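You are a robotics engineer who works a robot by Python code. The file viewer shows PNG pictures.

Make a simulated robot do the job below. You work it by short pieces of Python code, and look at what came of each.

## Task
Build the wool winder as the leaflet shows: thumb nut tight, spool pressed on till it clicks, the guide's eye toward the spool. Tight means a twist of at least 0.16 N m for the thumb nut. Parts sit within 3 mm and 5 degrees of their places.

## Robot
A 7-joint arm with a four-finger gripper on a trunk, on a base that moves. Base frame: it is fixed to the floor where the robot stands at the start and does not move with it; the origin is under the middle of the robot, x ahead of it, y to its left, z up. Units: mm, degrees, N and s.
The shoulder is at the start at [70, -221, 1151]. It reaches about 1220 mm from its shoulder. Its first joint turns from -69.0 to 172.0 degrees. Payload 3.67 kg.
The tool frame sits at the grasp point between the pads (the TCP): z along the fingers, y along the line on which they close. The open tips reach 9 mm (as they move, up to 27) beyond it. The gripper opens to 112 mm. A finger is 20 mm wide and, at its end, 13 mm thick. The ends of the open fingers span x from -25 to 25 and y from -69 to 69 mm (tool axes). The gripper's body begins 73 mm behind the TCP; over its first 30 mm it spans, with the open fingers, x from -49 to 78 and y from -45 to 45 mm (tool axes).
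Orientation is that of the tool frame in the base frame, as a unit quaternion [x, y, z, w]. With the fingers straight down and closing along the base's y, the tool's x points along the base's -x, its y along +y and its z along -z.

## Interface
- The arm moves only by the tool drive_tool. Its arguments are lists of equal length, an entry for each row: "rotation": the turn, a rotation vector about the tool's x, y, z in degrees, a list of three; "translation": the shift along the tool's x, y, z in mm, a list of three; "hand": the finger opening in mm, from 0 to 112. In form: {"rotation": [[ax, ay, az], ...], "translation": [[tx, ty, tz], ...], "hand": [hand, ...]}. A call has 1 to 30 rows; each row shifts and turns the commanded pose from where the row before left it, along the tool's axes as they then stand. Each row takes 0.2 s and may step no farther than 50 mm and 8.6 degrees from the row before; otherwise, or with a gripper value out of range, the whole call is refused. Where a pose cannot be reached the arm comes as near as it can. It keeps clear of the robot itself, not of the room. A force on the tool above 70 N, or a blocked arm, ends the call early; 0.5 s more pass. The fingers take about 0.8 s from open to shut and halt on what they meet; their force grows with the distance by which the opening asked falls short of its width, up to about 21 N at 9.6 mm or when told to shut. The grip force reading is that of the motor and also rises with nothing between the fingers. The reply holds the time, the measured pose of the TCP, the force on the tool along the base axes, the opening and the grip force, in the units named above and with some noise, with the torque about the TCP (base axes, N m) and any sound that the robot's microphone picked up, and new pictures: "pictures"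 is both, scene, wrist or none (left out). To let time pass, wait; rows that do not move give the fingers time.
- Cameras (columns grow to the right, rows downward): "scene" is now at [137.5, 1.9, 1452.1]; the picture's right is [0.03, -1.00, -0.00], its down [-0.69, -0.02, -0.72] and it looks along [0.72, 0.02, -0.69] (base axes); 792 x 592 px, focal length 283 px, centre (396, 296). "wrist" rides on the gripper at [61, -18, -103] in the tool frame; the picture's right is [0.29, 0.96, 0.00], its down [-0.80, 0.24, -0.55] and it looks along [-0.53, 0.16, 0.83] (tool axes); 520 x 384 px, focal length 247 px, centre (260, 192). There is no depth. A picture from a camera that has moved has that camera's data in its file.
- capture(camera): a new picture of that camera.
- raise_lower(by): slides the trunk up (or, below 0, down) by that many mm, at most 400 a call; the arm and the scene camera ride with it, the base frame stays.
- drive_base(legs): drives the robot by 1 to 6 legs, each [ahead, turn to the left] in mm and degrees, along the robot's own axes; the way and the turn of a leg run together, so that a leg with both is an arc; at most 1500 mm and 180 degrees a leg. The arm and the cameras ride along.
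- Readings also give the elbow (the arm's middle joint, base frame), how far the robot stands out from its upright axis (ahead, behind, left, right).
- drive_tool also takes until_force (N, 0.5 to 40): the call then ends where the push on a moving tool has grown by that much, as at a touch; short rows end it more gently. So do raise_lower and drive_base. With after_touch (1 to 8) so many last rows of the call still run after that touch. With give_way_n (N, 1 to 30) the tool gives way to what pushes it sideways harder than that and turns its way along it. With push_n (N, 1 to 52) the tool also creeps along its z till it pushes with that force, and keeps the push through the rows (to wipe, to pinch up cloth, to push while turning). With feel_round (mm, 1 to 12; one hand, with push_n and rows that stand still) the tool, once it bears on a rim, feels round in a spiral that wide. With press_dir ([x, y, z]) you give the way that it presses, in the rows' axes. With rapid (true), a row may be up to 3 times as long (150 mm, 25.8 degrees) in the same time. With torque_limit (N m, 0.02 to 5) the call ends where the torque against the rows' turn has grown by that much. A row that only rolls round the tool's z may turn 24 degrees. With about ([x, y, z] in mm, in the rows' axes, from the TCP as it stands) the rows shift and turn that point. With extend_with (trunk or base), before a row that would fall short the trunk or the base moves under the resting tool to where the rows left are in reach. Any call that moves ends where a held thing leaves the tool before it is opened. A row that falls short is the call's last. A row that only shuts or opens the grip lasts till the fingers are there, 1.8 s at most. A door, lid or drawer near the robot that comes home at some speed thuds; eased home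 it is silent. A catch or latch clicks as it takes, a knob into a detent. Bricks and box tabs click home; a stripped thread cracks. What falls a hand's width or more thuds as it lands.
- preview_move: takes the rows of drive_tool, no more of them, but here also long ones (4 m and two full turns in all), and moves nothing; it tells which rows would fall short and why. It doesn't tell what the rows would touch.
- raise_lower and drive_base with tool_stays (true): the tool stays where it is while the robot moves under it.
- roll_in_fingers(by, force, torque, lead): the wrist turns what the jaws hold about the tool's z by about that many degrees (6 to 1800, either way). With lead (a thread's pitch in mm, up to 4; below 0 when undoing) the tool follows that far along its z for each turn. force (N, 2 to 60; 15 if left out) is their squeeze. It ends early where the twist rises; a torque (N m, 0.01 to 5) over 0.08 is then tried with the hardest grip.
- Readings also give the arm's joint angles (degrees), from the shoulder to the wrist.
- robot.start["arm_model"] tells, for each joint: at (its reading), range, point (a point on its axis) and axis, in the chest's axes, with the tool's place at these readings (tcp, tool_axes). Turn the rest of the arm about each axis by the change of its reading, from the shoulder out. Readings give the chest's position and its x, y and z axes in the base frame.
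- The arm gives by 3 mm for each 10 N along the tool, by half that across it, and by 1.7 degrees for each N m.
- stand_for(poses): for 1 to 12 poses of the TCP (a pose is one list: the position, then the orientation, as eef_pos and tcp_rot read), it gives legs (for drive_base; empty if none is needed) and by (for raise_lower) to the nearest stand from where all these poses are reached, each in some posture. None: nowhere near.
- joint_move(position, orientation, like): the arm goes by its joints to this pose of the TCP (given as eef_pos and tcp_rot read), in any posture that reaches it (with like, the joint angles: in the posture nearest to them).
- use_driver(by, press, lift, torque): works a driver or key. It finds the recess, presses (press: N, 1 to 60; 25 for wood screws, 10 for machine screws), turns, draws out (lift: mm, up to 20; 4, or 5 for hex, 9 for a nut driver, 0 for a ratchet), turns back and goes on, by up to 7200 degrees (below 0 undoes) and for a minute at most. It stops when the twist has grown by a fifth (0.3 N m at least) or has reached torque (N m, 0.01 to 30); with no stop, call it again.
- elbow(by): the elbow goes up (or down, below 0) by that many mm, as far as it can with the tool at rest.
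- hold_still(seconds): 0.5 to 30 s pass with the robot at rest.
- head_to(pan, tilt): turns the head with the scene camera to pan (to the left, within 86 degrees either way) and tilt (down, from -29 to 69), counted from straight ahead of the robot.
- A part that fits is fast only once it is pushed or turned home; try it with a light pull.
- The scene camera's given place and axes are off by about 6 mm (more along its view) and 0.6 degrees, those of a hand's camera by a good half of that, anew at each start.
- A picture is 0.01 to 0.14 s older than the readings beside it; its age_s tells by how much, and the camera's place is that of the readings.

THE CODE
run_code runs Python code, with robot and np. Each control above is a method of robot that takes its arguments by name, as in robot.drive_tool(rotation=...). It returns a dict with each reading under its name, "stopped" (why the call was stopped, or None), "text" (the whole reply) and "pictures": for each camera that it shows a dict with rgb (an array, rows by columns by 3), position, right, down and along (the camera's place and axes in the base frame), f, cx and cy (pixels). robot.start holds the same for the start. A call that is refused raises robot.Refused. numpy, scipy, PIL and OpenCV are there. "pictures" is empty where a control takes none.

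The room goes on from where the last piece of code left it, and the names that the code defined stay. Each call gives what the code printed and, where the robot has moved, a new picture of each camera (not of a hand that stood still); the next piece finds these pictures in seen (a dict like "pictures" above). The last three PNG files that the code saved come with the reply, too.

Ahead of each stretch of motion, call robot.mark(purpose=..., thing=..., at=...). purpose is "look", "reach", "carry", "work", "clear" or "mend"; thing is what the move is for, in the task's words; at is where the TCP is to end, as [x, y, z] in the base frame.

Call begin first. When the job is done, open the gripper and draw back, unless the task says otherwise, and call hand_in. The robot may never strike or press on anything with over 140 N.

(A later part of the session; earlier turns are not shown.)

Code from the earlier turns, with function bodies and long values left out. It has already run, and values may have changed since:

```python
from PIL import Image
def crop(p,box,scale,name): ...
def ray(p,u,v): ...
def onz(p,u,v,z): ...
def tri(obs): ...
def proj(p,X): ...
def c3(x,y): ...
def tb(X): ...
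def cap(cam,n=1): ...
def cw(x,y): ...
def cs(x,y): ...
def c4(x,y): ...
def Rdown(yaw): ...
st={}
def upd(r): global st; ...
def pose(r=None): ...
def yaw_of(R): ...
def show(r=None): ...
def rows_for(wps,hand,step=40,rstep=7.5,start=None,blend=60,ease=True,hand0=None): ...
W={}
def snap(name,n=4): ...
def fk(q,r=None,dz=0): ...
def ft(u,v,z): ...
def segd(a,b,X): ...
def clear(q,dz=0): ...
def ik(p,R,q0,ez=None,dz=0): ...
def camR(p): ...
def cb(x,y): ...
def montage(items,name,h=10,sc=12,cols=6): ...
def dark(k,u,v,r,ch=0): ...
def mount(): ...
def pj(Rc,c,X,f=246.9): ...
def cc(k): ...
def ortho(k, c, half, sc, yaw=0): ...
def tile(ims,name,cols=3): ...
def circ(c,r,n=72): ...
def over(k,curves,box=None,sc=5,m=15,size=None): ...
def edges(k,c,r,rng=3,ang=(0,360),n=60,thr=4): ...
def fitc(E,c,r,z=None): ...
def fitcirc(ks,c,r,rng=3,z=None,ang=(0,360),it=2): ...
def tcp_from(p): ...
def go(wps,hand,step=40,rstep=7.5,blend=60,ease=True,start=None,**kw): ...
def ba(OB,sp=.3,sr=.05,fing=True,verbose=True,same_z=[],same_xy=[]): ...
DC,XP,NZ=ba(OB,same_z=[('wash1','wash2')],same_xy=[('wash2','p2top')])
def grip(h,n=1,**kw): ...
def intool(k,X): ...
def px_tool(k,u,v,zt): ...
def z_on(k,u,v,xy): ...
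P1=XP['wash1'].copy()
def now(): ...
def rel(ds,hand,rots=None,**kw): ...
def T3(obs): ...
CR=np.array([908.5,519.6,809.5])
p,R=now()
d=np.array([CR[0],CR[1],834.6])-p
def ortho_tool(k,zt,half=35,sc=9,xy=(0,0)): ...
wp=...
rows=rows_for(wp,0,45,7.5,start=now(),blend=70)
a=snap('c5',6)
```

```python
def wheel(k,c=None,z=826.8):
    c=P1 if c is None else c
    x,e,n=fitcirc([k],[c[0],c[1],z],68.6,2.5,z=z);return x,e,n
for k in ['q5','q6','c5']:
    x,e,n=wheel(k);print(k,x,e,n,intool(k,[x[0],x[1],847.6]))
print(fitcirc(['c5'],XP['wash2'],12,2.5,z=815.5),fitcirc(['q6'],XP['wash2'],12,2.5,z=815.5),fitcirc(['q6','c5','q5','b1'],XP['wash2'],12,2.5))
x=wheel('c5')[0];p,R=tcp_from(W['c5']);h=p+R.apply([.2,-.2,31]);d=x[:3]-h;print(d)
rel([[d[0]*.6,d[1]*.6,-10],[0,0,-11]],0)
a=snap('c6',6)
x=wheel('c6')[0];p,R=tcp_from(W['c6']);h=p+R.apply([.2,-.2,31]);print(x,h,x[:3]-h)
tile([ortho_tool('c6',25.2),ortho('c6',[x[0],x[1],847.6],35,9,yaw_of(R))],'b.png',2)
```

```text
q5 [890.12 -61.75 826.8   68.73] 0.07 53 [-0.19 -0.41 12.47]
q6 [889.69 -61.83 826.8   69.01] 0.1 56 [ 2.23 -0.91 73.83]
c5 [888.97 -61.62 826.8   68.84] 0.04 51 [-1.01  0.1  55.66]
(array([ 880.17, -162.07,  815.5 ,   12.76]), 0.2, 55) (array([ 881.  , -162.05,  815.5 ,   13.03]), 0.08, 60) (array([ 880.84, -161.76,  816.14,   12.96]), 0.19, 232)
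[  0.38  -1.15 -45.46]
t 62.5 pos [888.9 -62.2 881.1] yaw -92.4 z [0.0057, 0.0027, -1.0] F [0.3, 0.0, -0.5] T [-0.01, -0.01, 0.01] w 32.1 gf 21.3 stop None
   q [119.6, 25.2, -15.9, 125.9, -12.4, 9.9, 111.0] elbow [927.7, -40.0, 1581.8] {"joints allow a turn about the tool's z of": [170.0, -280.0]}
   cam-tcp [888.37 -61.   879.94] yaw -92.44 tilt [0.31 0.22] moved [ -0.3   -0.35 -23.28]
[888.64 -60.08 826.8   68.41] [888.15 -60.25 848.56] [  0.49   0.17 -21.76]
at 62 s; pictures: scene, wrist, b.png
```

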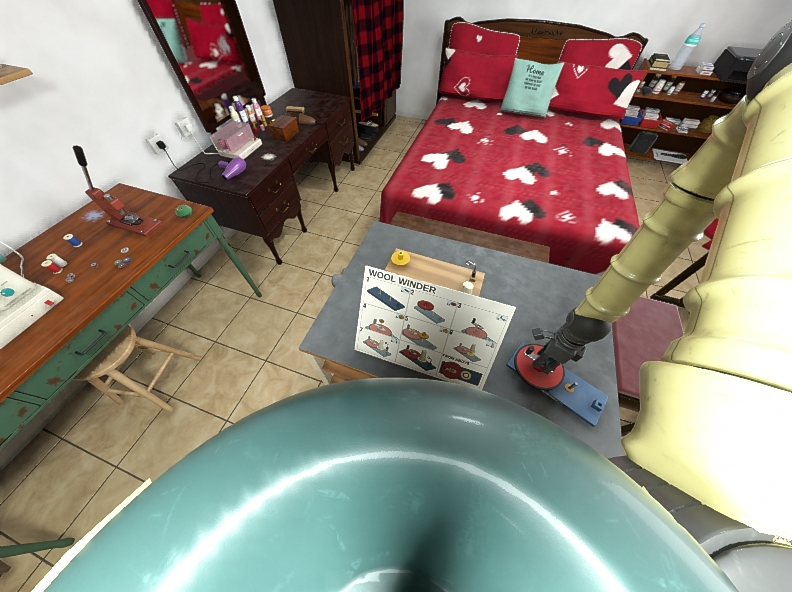

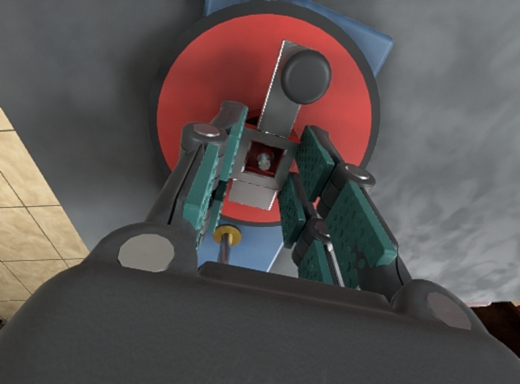

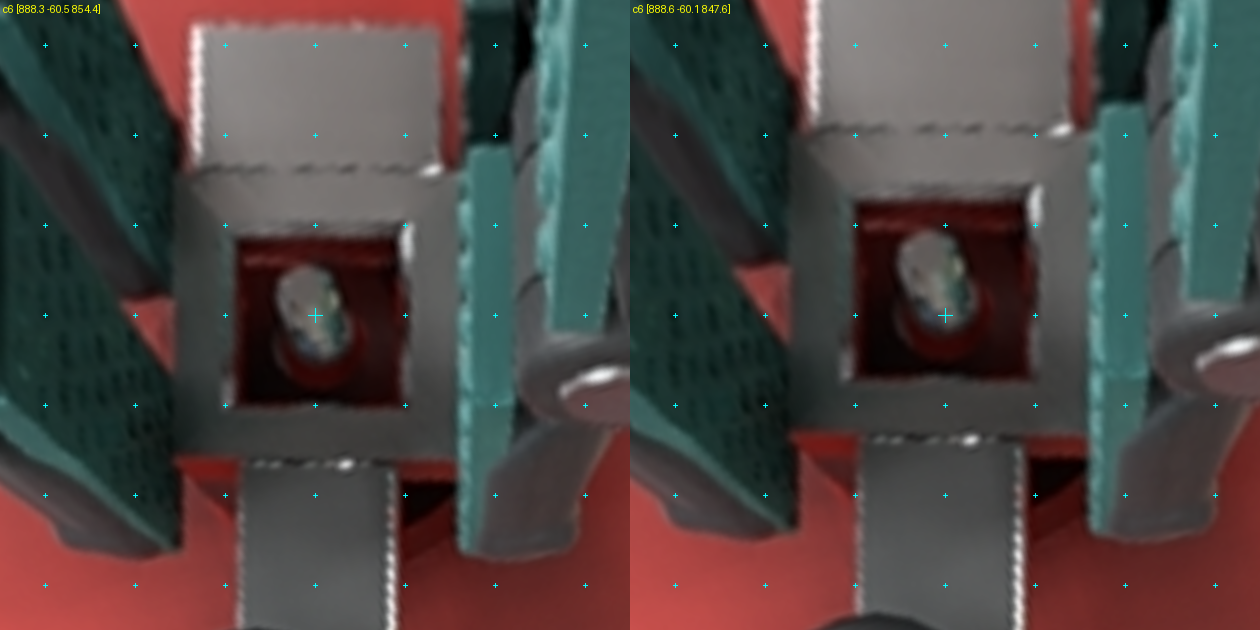

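```python
rel([[.2,0,-2]]+[[0,0,-1.5]]*6,0,until_force=4)
a=snap('c7',6)
x=wheel('c7')[0];p,R=tcp_from(W['c7']);h=p+R.apply([.2,-.2,31]);print(x,h,x[:3]-h)
tile([ortho_tool('c7',25.2),ortho('c7',[x[0],x[1],847.6],35,9,yaw_of(R))],'b.png',2)
```

```text
t 64.4 pos [888.9 -61.6 871.4] yaw -92.4 z [0.0043, 0.0042, -1.0] F [-0.1, -0.5, 1.4] T [0.04, 0.04, 0.05] w 32.1 gf 20.7 stop stopped in row 7: the force on the tool changed by as much as was asked; the commanded pose now lies on the row's line, as far along as the tool got
   q [118.7, 25.6, -15.6, 125.3, -12.3, 10.1, 110.8] elbow [930.2, -38.8, 1574.5] {"joints allow a turn about the tool's z of": [170.0, -280.0], 'stopped in row 7': "the force on the tool changed by as much as was asked; the commanded pose now lies on the row's line, as far along as the tool got"}
   cam-tcp [888.69 -61.35 872.67] yaw -92.46 tilt [0.26 0.23] moved [ 0.32 -0.36 -7.27]
[888.08 -60.5  826.8   68.63] [888.57 -60.94 842.09] [ -0.49   0.44 -15.29]
at 64 s; pictures: scene, wrist, b.png
```

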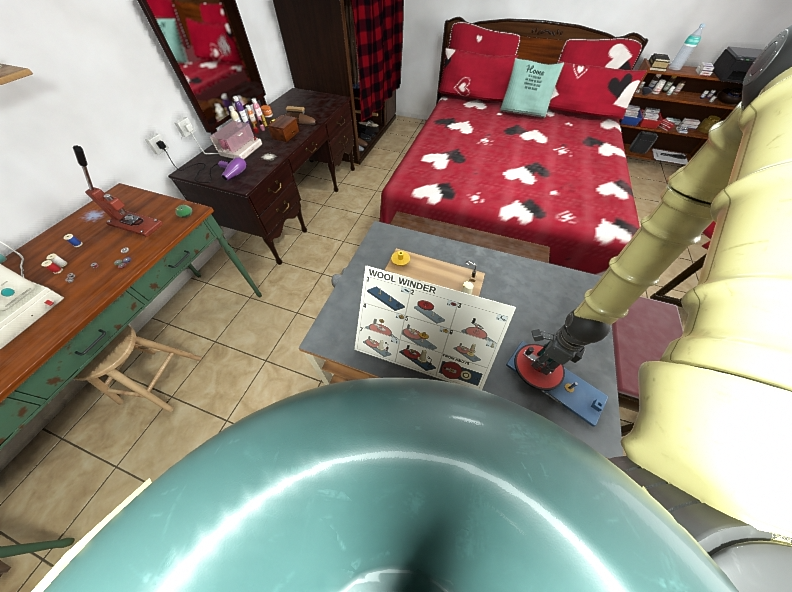

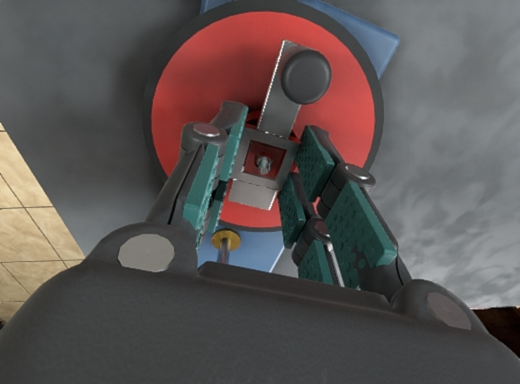

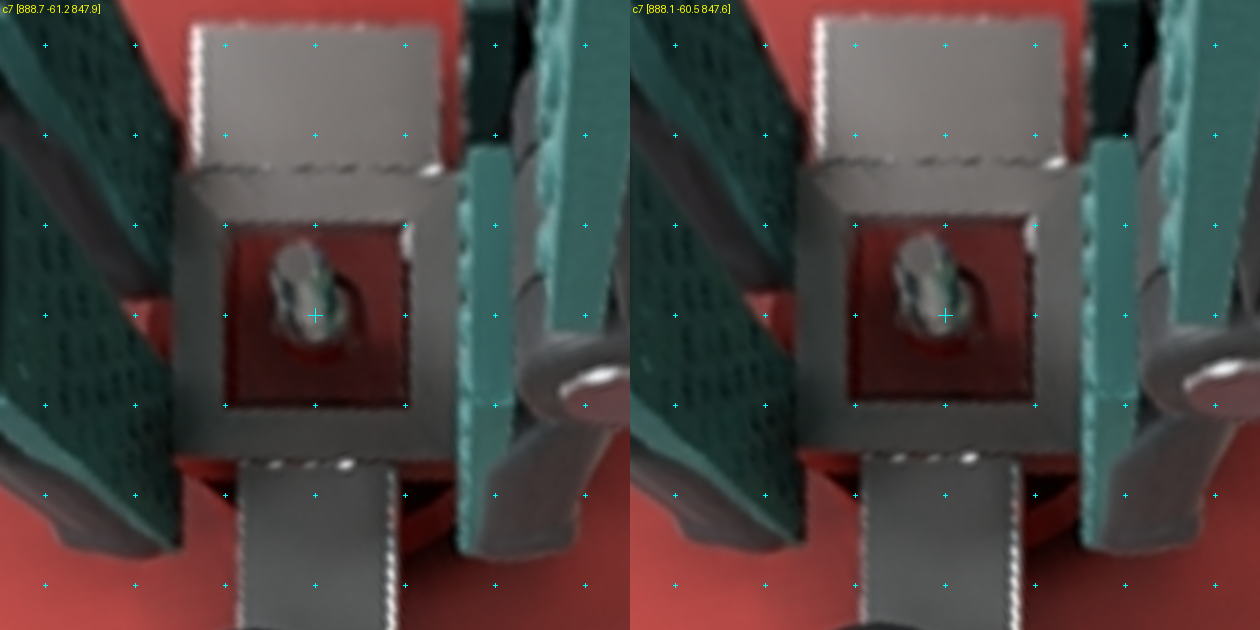

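```python
robot.mark(purpose="clear",thing="crank",at=[892,-60,930])
grip(44)
go([([890,-61,930],Rdown(-92))],44,step=30)
a=snap('c8',6)
crop(a,(120,0,420,260),4,'a.png')
N0=XP['nuthole']
print('nut',fitcirc(['p1','p2','p3','p6','m1'],N0,15,2))
print('spooltop',T3([('m1',1302/2.6,403/2.6),('p1',646/2.6,48/2.6),('w4',290+463/8,110+510/8)]))
print('eye',T3([('p1',571/2.6,434/2.6),('p2',160/2.6,411/2.6),('w4',290+350/8,110+775/8)]))
print('bend',T3([('p1',502/2.6,405/2.6),('p2',50/2.6,357/2.6)]))
print('sleevetop',T3([('p1',515/2.6,361/2.6),('p2',140/2.6,302/2.6)]))
tile([Image.fromarray(W[k]['rgb']).crop(b).resize((700,700),Image.LANCZOS) for k,b in [('p1',(160,70,270,180)),('p2',(0,30,140,170)),('p3',(0,20,130,150)),('p6',(0,20,130,150))]],'b.png',2)
```

```text
t 65.0 pos [888.7 -61.5 871.6] yaw -92.4 z [0.0043, 0.0042, -1.0] F [0.1, 0.1, 0.0] T [0.01, 0.0, -0.03] w 43.5 gf 0.0 stop None
   q [118.8, 25.6, -15.6, 125.4, -12.3, 10.1, 110.7] elbow [930.2, -38.8, 1574.5] {'mean force': [0.08, 0.11, -0.08], "joints allow a turn about the tool's z of": [170.0, -280.0]}
t 66.0 pos [890.4 -62.3 930.5] yaw -91.9 z [-0.0028, 0.0, -1.0] F [-0.3, 0.4, 0.2] T [-0.01, -0.02, -0.02] w 43.5 gf 0.2 stop None
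   q [126.6, 24.4, -18.5, 128.9, -11.8, 5.9, 109.3] elbow [904.2, -49.4, 1634.5] {"joints allow a turn about the tool's z of": [170.0, -340.0]}
   cam-tcp [889.5  -62.86 930.47] yaw -91.89 tilt [-0.21  0.02] err [-0.5  -1.86  0.47]
nut (array([1043.55,  271.16,  817.88,   14.67]), 0.37, 293)
spooltop (array([976.87, 249.53, 901.29]), [0.6, 0.3, 0.7])
eye (array([1081.2 ,  301.71,  887.87]), [1.5, 0.5, 1.2])
bend (array([1086.56,  277.82,  887.84]), [0.1, 0.1])
sleevetop (array([1086.51,  274.35,  853.33]), [0.1, 0.1])
at 66 s; pictures: scene, wrist, a.png, b.png
```

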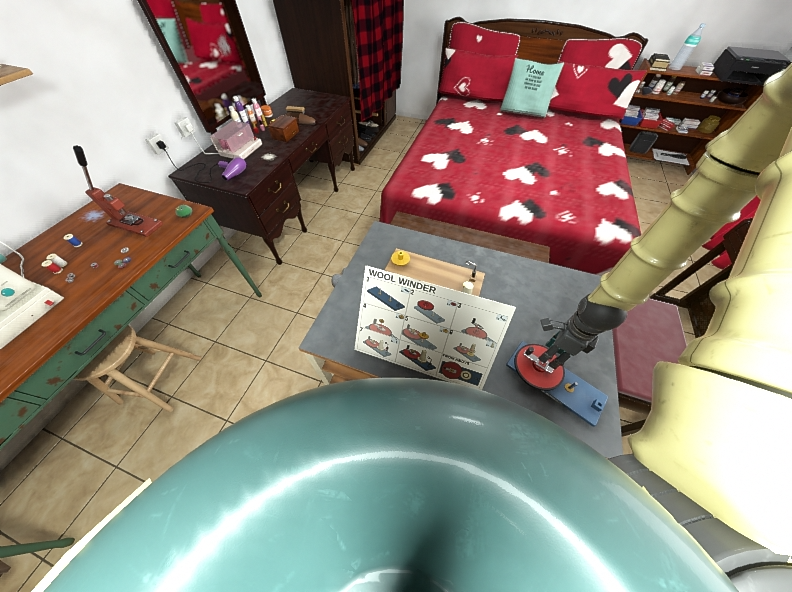

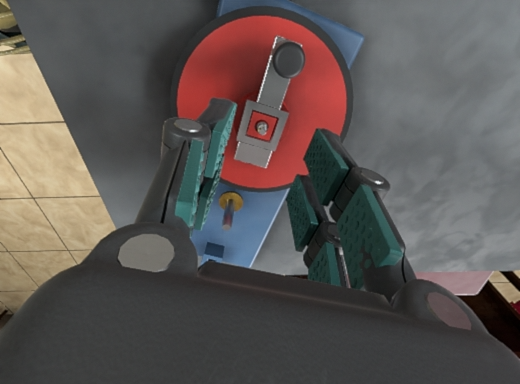

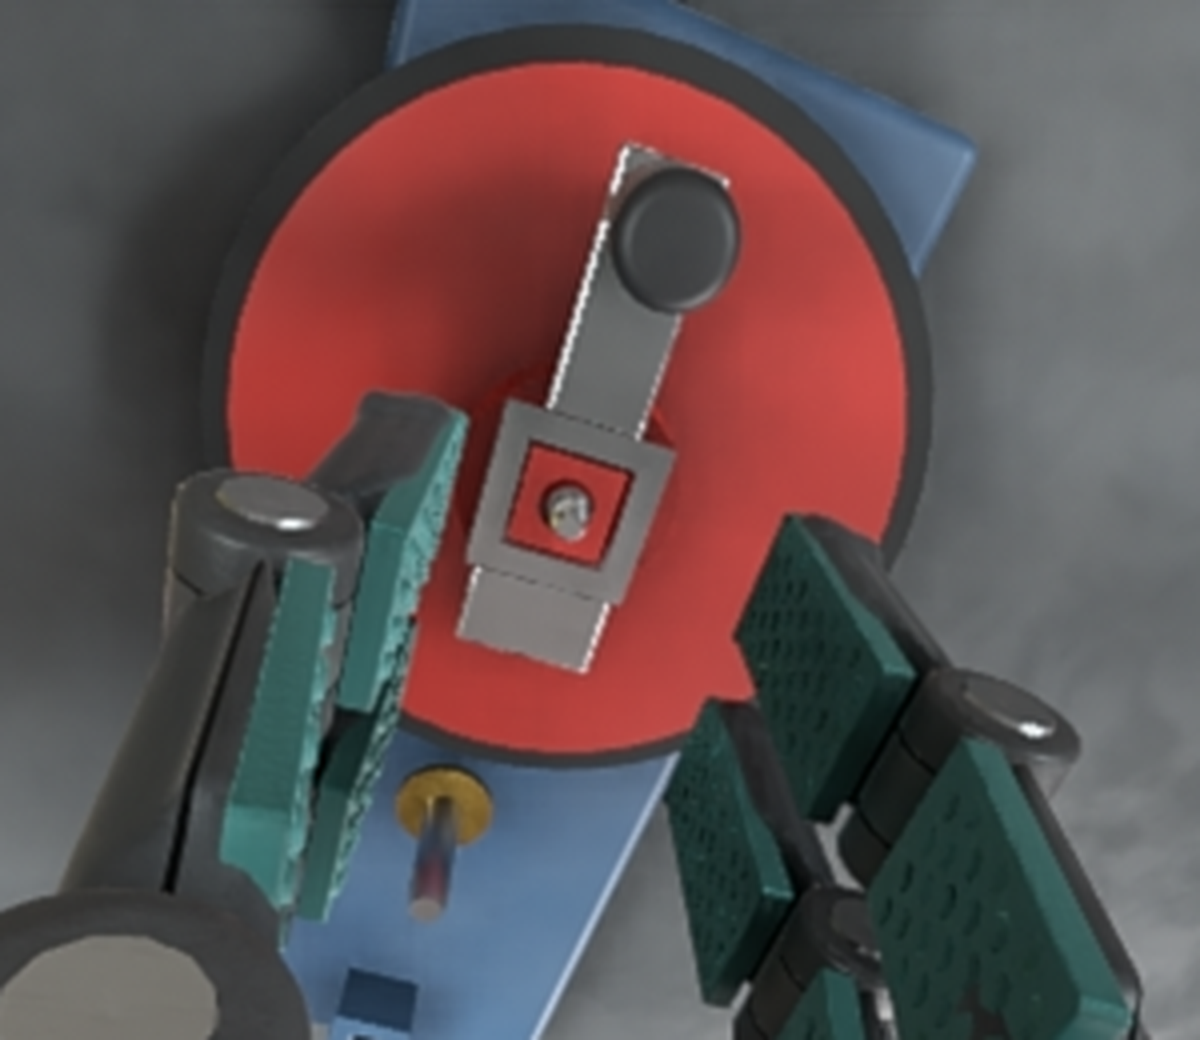

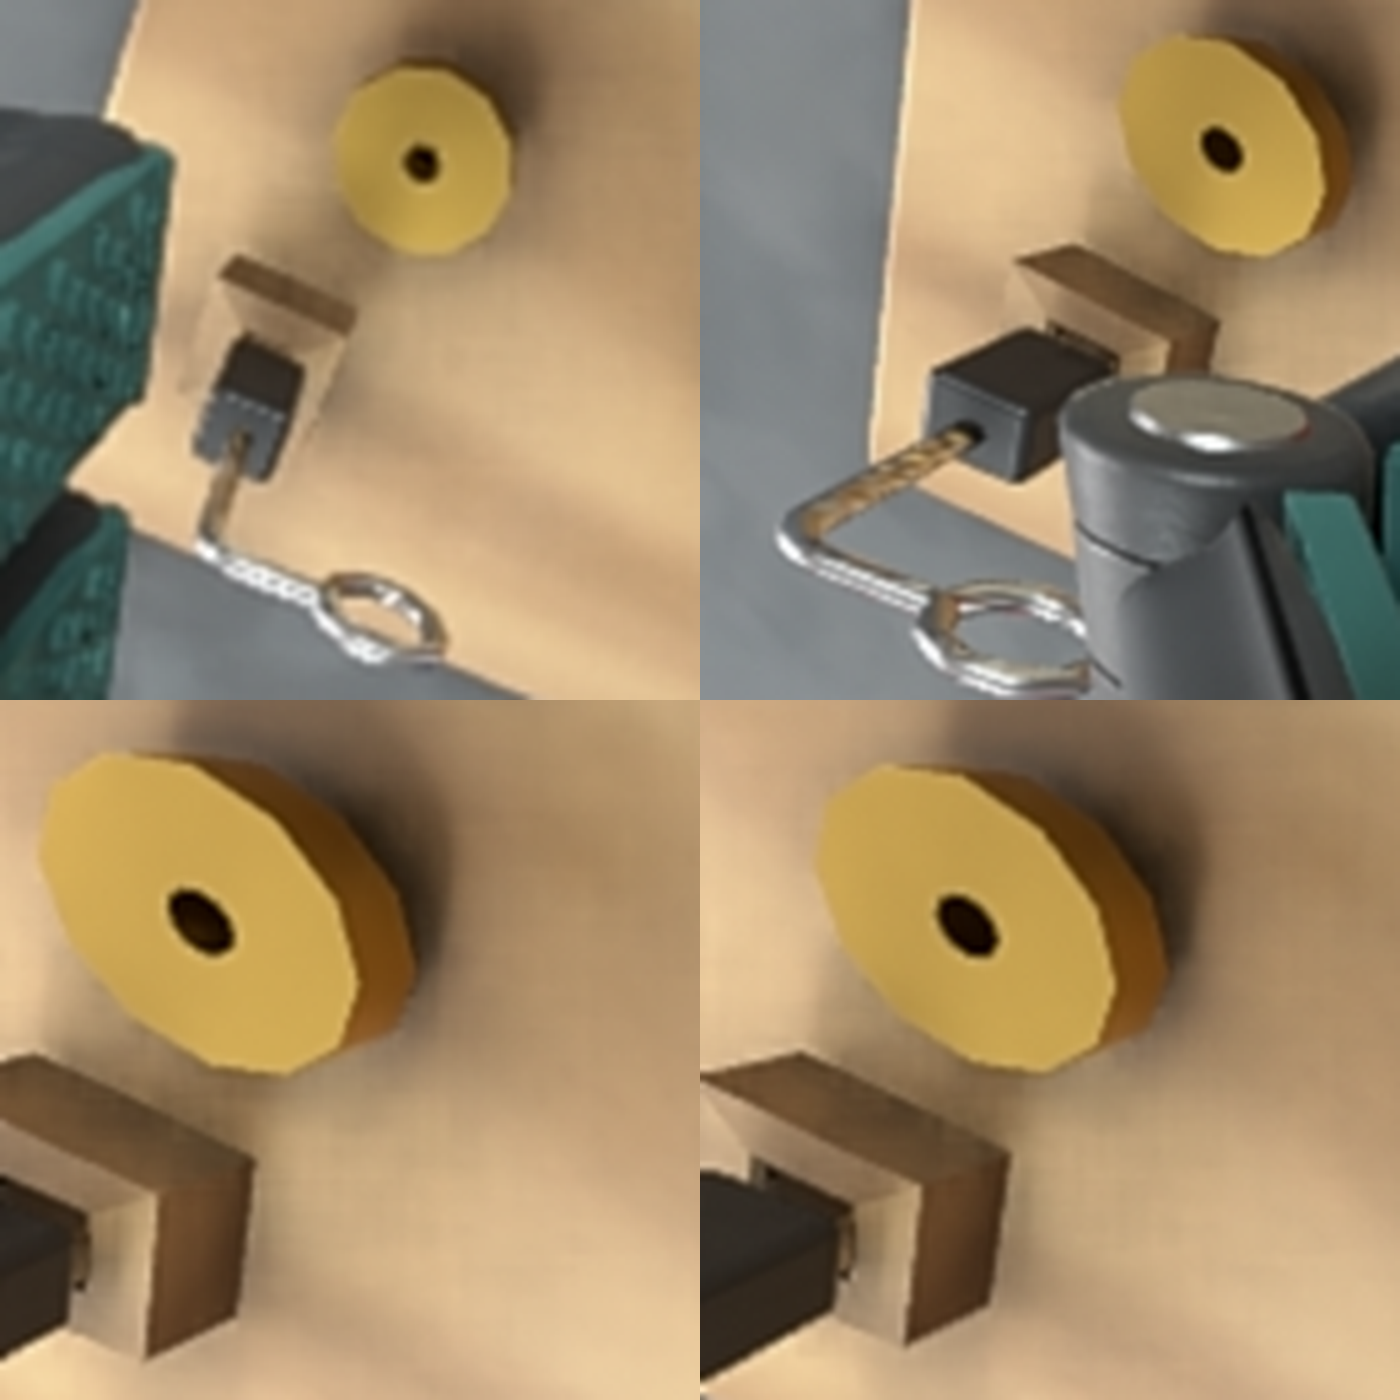

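```python
N0=np.array([1043.6,271.1,817.8])
robot.mark(purpose="reach",thing="thumb nut",at=[1043.6,271.1,839])
go([([1010,-10,965],Rdown(-60)),([1055,190,965],Rdown(0)),([N0[0],N0[1],945],Rdown(14))],42,step=45,blend=70)
a=snap('n1',6)
x,e,n=fitcirc(['n1'],N0,14.7,2.5,z=817.8);print(x,e,n)
p,R=now();d=x[:3]-p
rel([[d[0]*.6,d[1]*.6,-15],[0,0,-25],[0,0,-25]],42,until_force=3)
a=snap('n2',6)
x,e,n=fitcirc(['n2'],N0,14.7,2.5,z=817.8);print(x,e,n,intool('n2',x[:3]))
tile([Image.fromarray(W[k]['rgb']).crop((110,0,410,300)).resize((720,720),Image.LANCZOS) for k in ['n1','n2']],'a.png',2)
```

```text
t 69.7 pos [1044.6  273.8  947.5] yaw 13.8 z [-0.002, -0.0002, -1.0] F [0.1, -0.9, -0.6] T [0.03, 0.0, 0.05] w 40.7 gf 0.1 stop None
   q [116.1, 19.3, 15.0, 94.2, -46.7, -31.0, 53.6] elbow [916.7, 36.9, 1568.6] {"joints allow a turn about the tool's z of": [190.0, -240.0]}
   cam-tcp [1045.21  272.55  947.52] yaw 13.80 tilt [-0.1  -0.04] err [1.61 1.45 2.52]
[1044.57  270.58  817.8    14.73] 0.12 60
t 72.7 pos [1042.5  271.7  879.5] yaw 13.8 z [-0.0022, 0.0017, -1.0] F [0.7, -0.6, -0.9] T [-0.01, -0.01, 0.01] w 40.7 gf 0.1 stop None
   q [109.7, 18.4, 15.0, 90.8, -48.4, -27.6, 54.8] elbow [929.3, 57.1, 1516.5] {"joints allow a turn about the tool's z of": [200.0, -240.0]}
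   cam-tcp [1043.77  272.79  879.94] yaw 13.75 tilt [-0.1   0.05] moved [ -1.44   0.24 -67.59]
[1044.61  272.95  817.8    14.7 ] 0.09 60 [-0.44 -0.34 62.28]
at 73 s; pictures: scene, wrist, a.png
```

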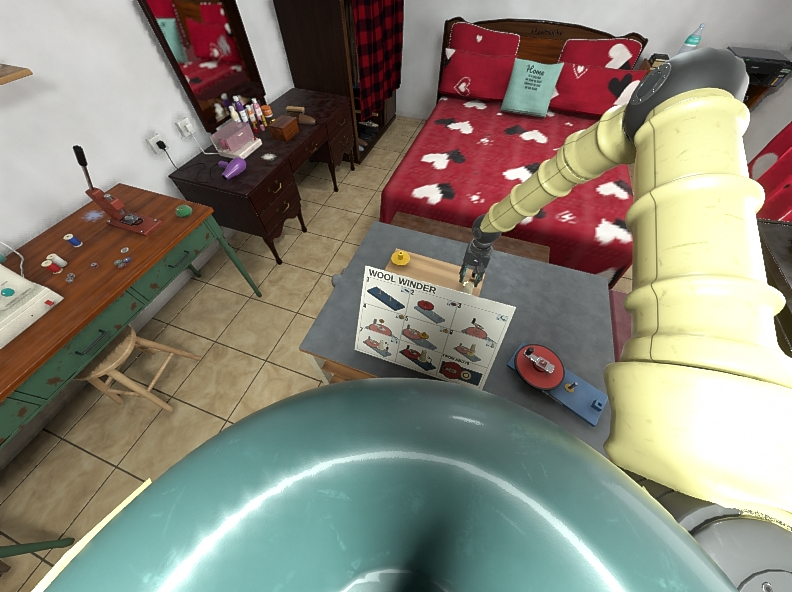

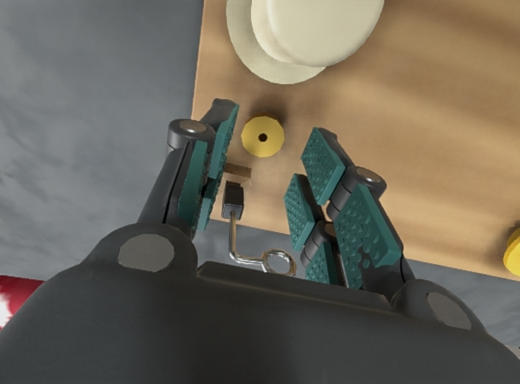

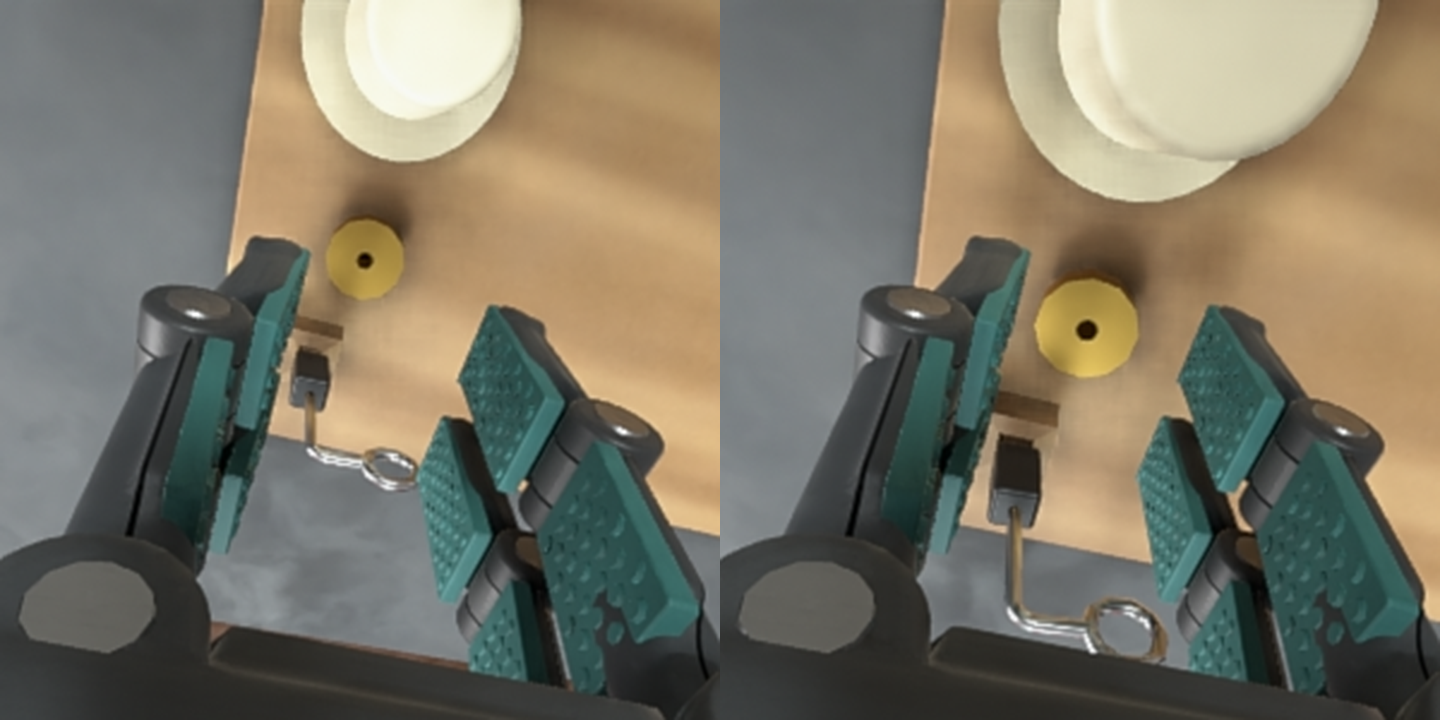

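```python
r=rel([[0.2,0,-15],[0,0,-15],[0,0,-10]],41,until_force=3)
a=snap('n3',4)
x,e,n=fitcirc(['n3'],N0,14.7,2.5,z=817.8);print(x,e,n,intool('n3',x[:3]))
if not r['stopped']:
    grip(0);a=snap('n4',4)
    robot.mark(purpose="carry",thing="thumb nut",at=[889,-62,895])
    rel([[0,0,12],[0,0,30],[0,0,35],[0,0,30],[0,0,15]],0)
    a=snap('n5',6)
    tile([Image.fromarray(W[k]['rgb']).crop((170,70,370,270)).resize((600,600),Image.LANCZOS) for k in ['n3','n4','n5']]+[ortho_tool('n5',22,30,10)],'a.png',2)
```

```text
t 74.7 pos [1044.1  272.2  839.8] yaw 13.8 z [-0.0022, 0.0017, -1.0] F [0.9, -0.1, 0.4] T [0.03, 0.01, -0.03] w 40.7 gf 0.0 stop None
   q [105.7, 17.4, 14.8, 87.9, -48.0, -25.9, 54.2] elbow [932.0, 66.8, 1483.3] {"joints allow a turn about the tool's z of": [200.0, -240.0]}
   cam-tcp [1044.34  271.69  839.42] yaw 13.75 tilt [-0.09  0.03] moved [  0.58  -1.11 -40.52]
[1043.88  270.74  817.8    14.7 ] 0.1 60 [ 0.69 -0.62 21.49]
t 75.3 pos [1044.4  271.8  839.5] yaw 14.3 z [0.0002, -0.002, -1.0] F [0.0, 0.5, -0.1] T [0.02, 0.01, -0.02] w 26.2 gf 20.3 stop None
   q [105.6, 17.6, 14.9, 87.8, -48.1, -26.0, 53.7] elbow [931.6, 66.4, 1483.5] {'mean force': [0.0, 0.03, 0.29], "joints allow a turn about the tool's z of": [200.0, -240.0]}
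t 76.8 pos [1044.5  270.4  962.6] yaw 14.3 z [0.0, 0.0, -1.0] F [0.4, 0.1, -0.3] T [-0.01, 0.03, -0.01] w 26.2 gf 20.7 stop None
   q [117.7, 20.0, 15.3, 95.4, -47.0, -31.9, 53.3] elbow [914.4, 23.6, 1579.5] {"joints allow a turn about the tool's z of": [190.0, -240.0]}
   cam-tcp [1043.84  271.45  962.18] yaw 14.26 tilt [-0.11  0.05] moved [ -0.37   0.03 122.87]
at 77 s; pictures: scene, wrist, a.png
```

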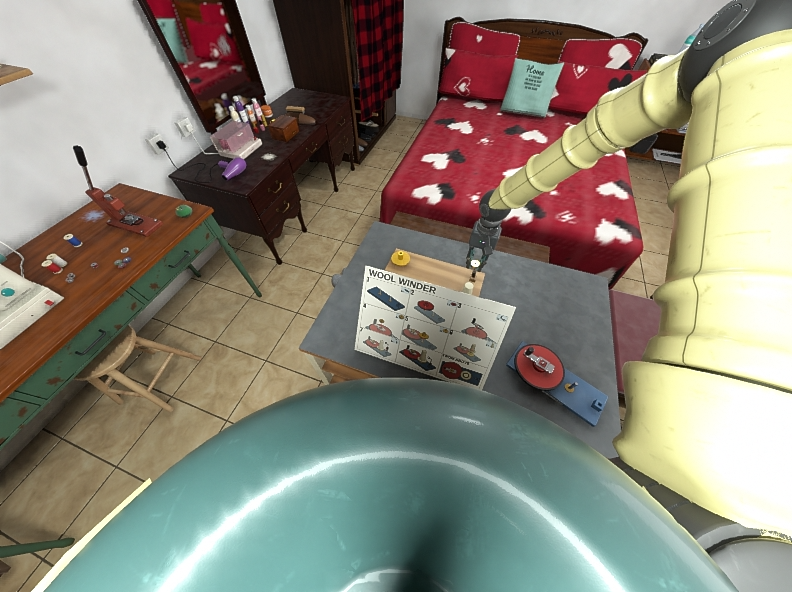

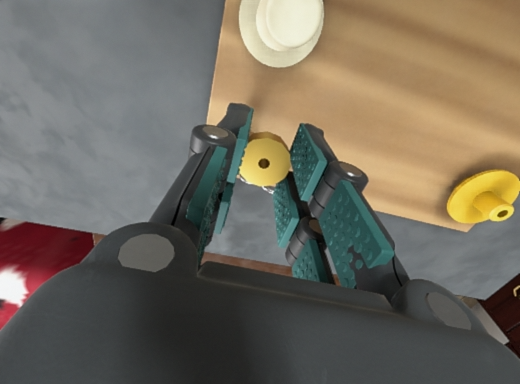

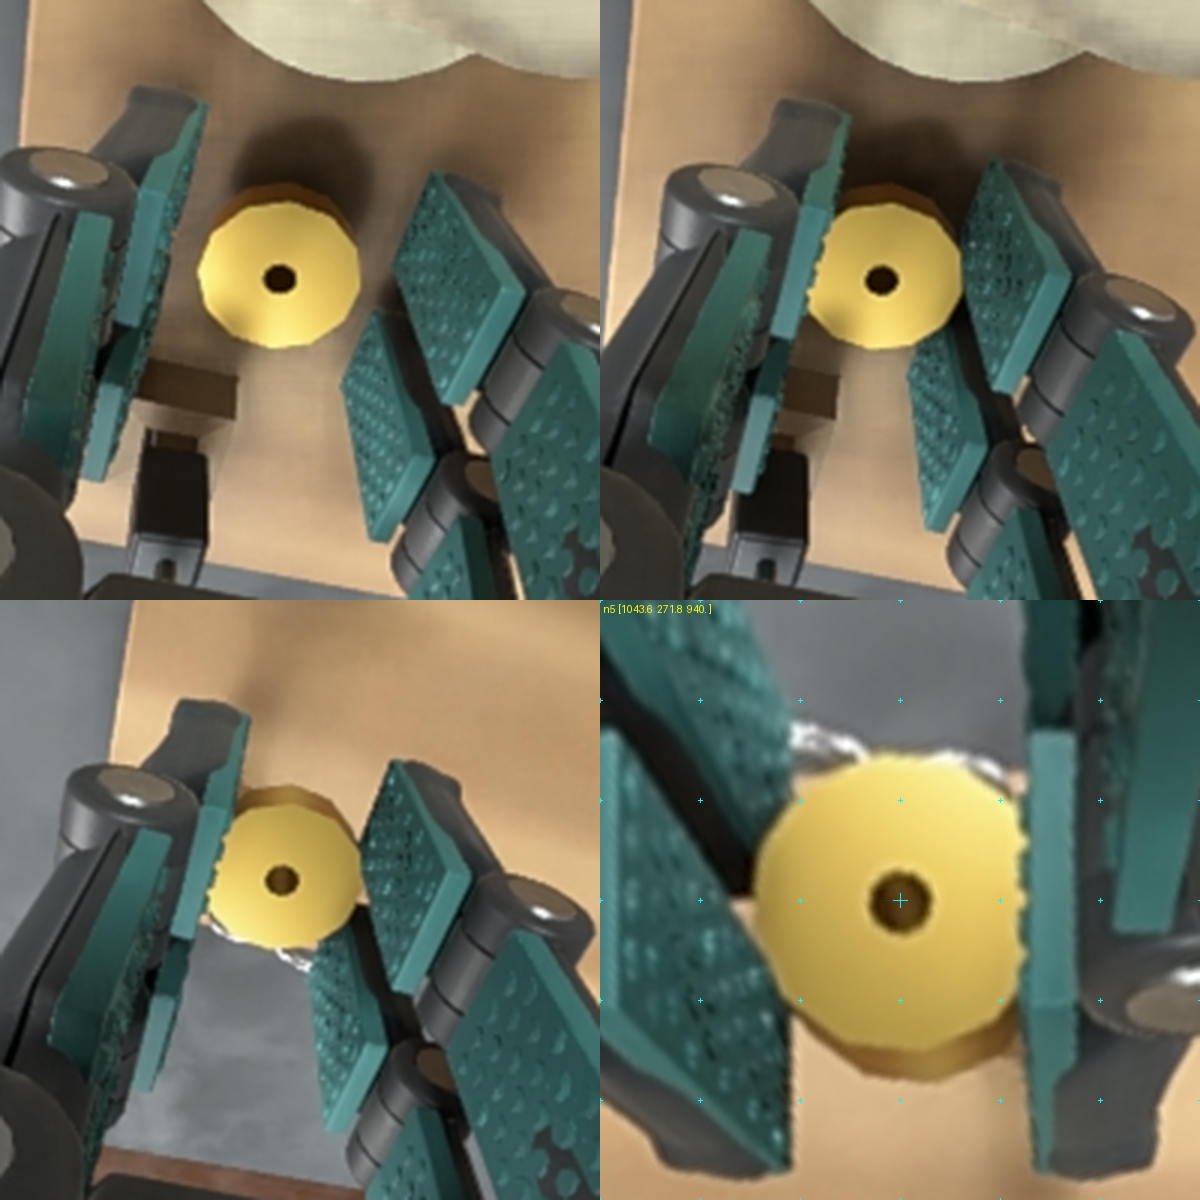

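```python
PS=np.array([889.2,-61.6,859.3])
go([([1040,60,965],Rdown(-15)),([950,-62,945],Rdown(-42)),([PS[0],PS[1],922],Rdown(-47))],0,step=45,blend=70)
a=snap('n6',6)
x,e,n=wheel('n6');p,R=tcp_from(W['n6']);h=p+R.apply([.3,0,36]);print(x,e,n,h,x[:3]-h)
crop(a,(120,0,420,260),4,'a.png')
tile([ortho(k,[*wheel(k)[0][:2],859.3],15,14,0) for k in ['q5','q6','c5','c6','c7','c8','n6']],'b.png',3)
```

```text
t 79.5 pos [888.  -62.  921.7] yaw -47.1 z [0.0018, -0.0008, -1.0] F [0.1, 0.1, -1.0] T [0.01, -0.02, 0.01] w 26.2 gf 20.6 stop None
   q [124.4, 21.7, -19.4, 128.9, -31.0, 8.4, 85.3] elbow [902.6, -20.3, 1623.6] {"joints allow a turn about the tool's z of": [210.0, -270.0]}
   cam-tcp [887.24 -61.6  922.35] yaw -47.16 tilt [0.06 0.01] err [-1.96  0.    0.35]
[888.2  -60.5  826.8   68.94] 0.09 52 [886.81 -61.22 886.57] [  1.4    0.72 -59.77]
at 80 s; pictures: scene, wrist, a.png, b.png
```

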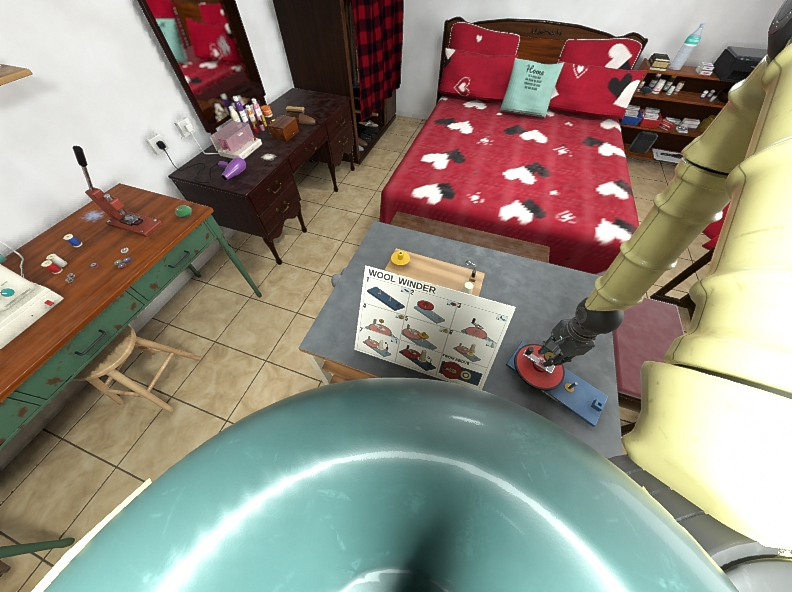

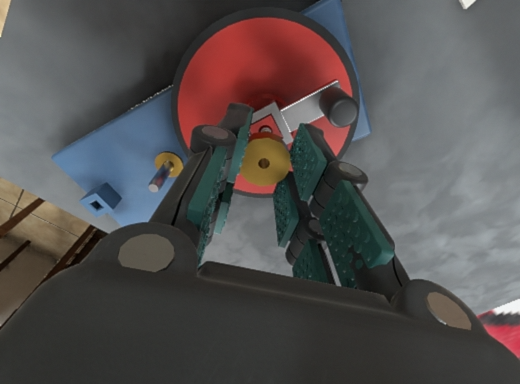

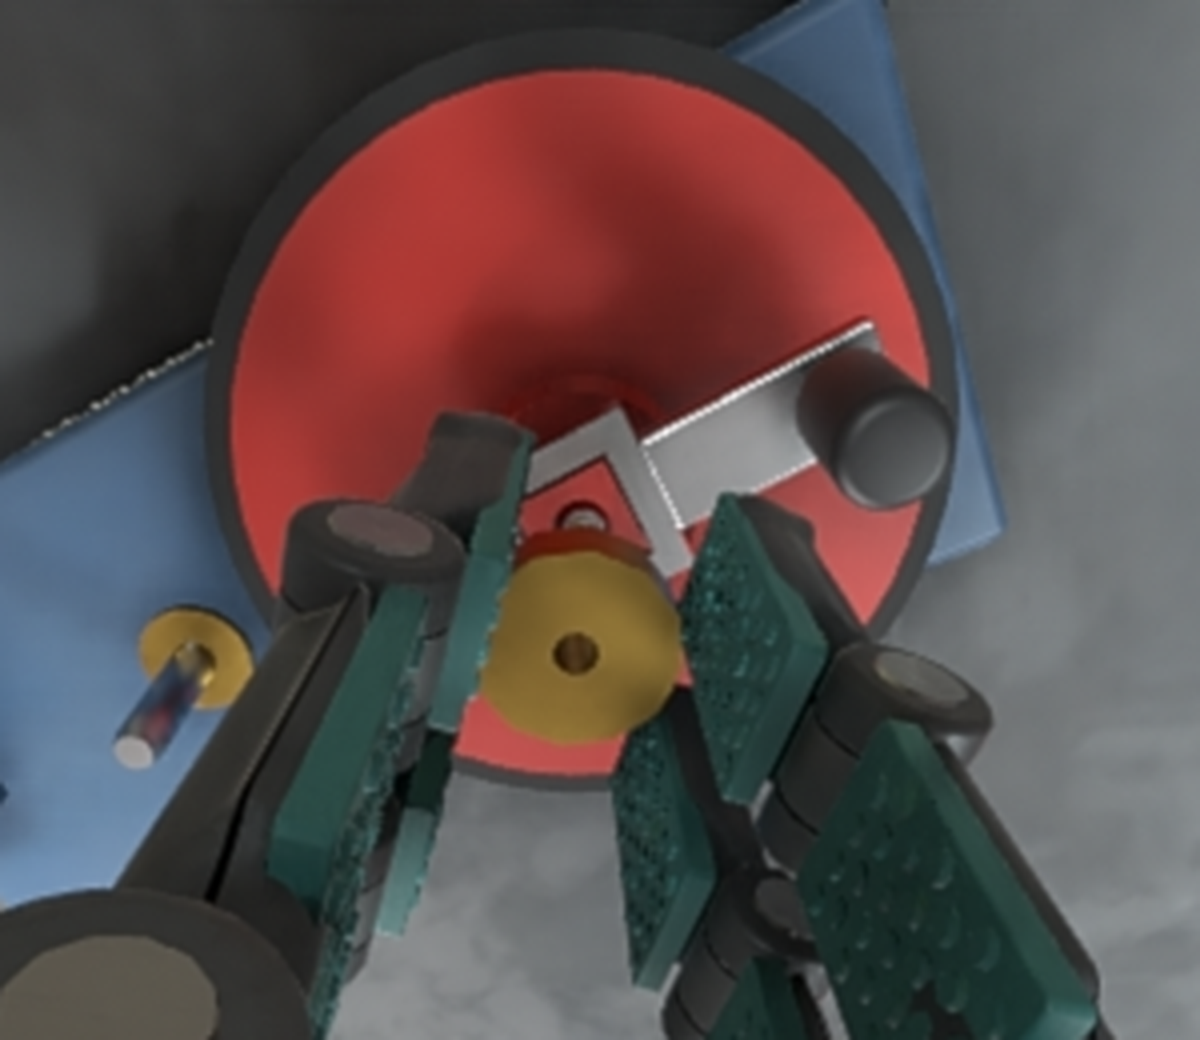

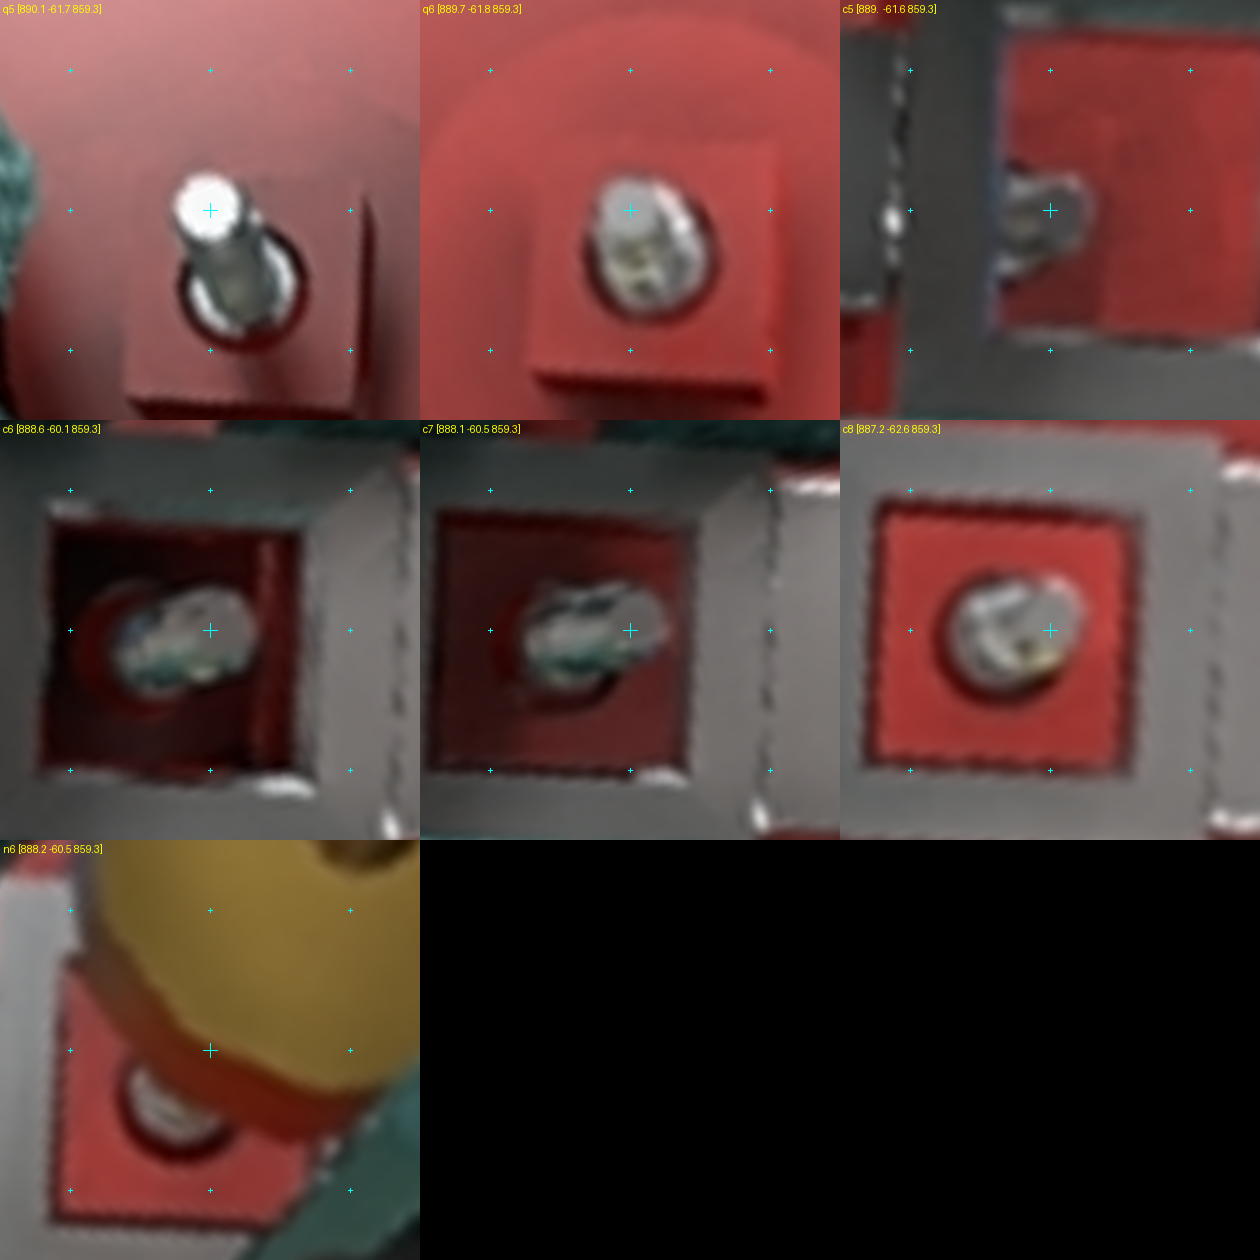

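```python
def wheel2(k,r0=68.7):
    x,e,n=wheel(k);c=cc(k)['position'];return c+(x[:3]-c)*r0/x[3]
def nut_err(k):
    x=wheel2(k)+[.5,-.2,32.5];p,R=tcp_from(W[k]);return x-(p+R.apply([.3,0,36]))
d=nut_err('n6');print(d)
rel([[d[0]*.6,d[1]*.6,-12],[0,0,-11]],0)
a=snap('n7',6);print(wheel('n7'),nut_err('n7'))
```

```text
[  1.71   0.62 -26.59]
t 80.5 pos [889.2 -60.9 898.7] yaw -47.1 z [0.0018, -0.0008, -1.0] F [-0.5, 0.2, -1.5] T [0.01, -0.02, -0.01] w 26.2 gf 20.9 stop None
   q [120.8, 21.0, -18.7, 127.1, -34.5, 10.3, 89.7] elbow [912.5, -6.8, 1597.2] {"joints allow a turn about the tool's z of": [210.0, -250.0]}
   cam-tcp [889.1  -60.91 899.47] yaw -47.09 tilt [ 0.07 -0.05] moved [  1.86   0.69 -22.88]
(array([888.77, -61.47, 826.8 ,  68.87]), 0.1, 49) [ 0.23 -0.86 -3.99]
at 80 s; pictures: scene, wrist
```

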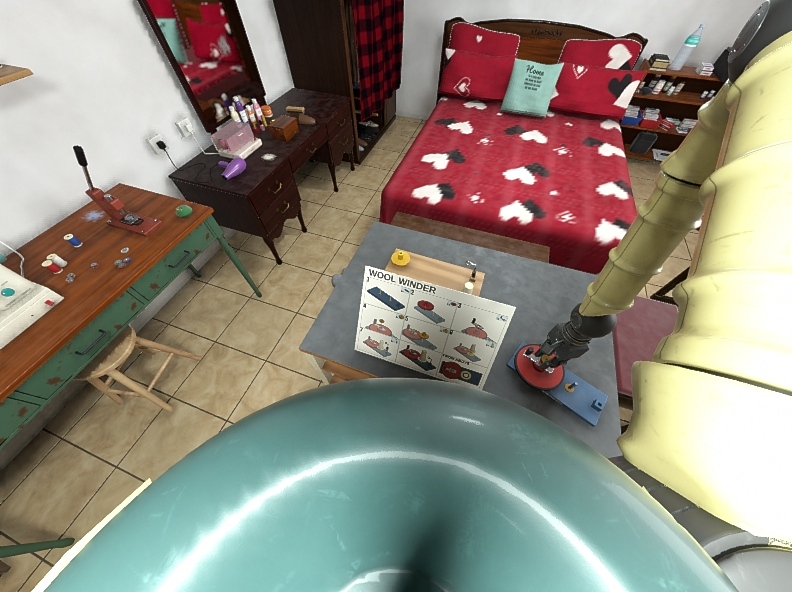

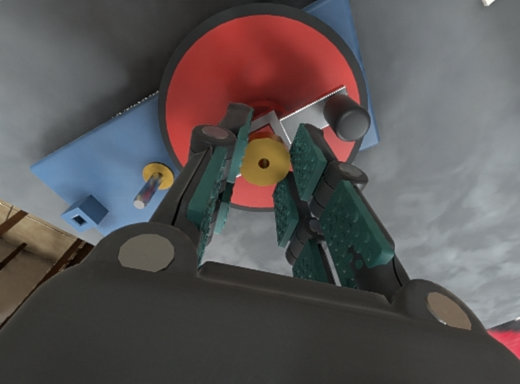

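```python
rel([[0,-.4,-1.5]]+[[0,0,-1]]*10,0,until_force=3)
a=snap('n8',6);print(wheel('n8'),nut_err('n8'))
tile([ortho_tool('n7',21.7,30,10),ortho_tool('n8',21.7,30,10)],'a.png')
```

```text
t 82.8 pos [890.4 -61.8 889.3] yaw -47.0 z [0.0, 0.0, -1.0] F [-2.7, 0.5, -2.1] T [0.03, 0.05, 0.01] w 26.2 gf 20.5 stop stopped in row 9: the force on the tool changed by as much as was asked; the commanded pose now lies on the row's line, as far along as the tool got
   q [119.5, 21.1, -18.4, 126.4, -34.1, 10.8, 89.5] elbow [918.4, -2.9, 1591.0] {"joints allow a turn about the tool's z of": [210.0, -250.0], 'stopped in row 9': "the force on the tool changed by as much as was asked; the commanded pose now lies on the row's line, as far along as the tool got"}
   cam-tcp [888.94 -61.6  889.54] yaw -47.06 tilt [0.06 0.03] moved [-0.16 -0.7  -9.93]
(array([887.69, -61.59, 826.8 ,  68.72]), 0.07, 48) [-0.14 -0.49  5.72]
at 83 s; pictures: scene, wrist, a.png
```

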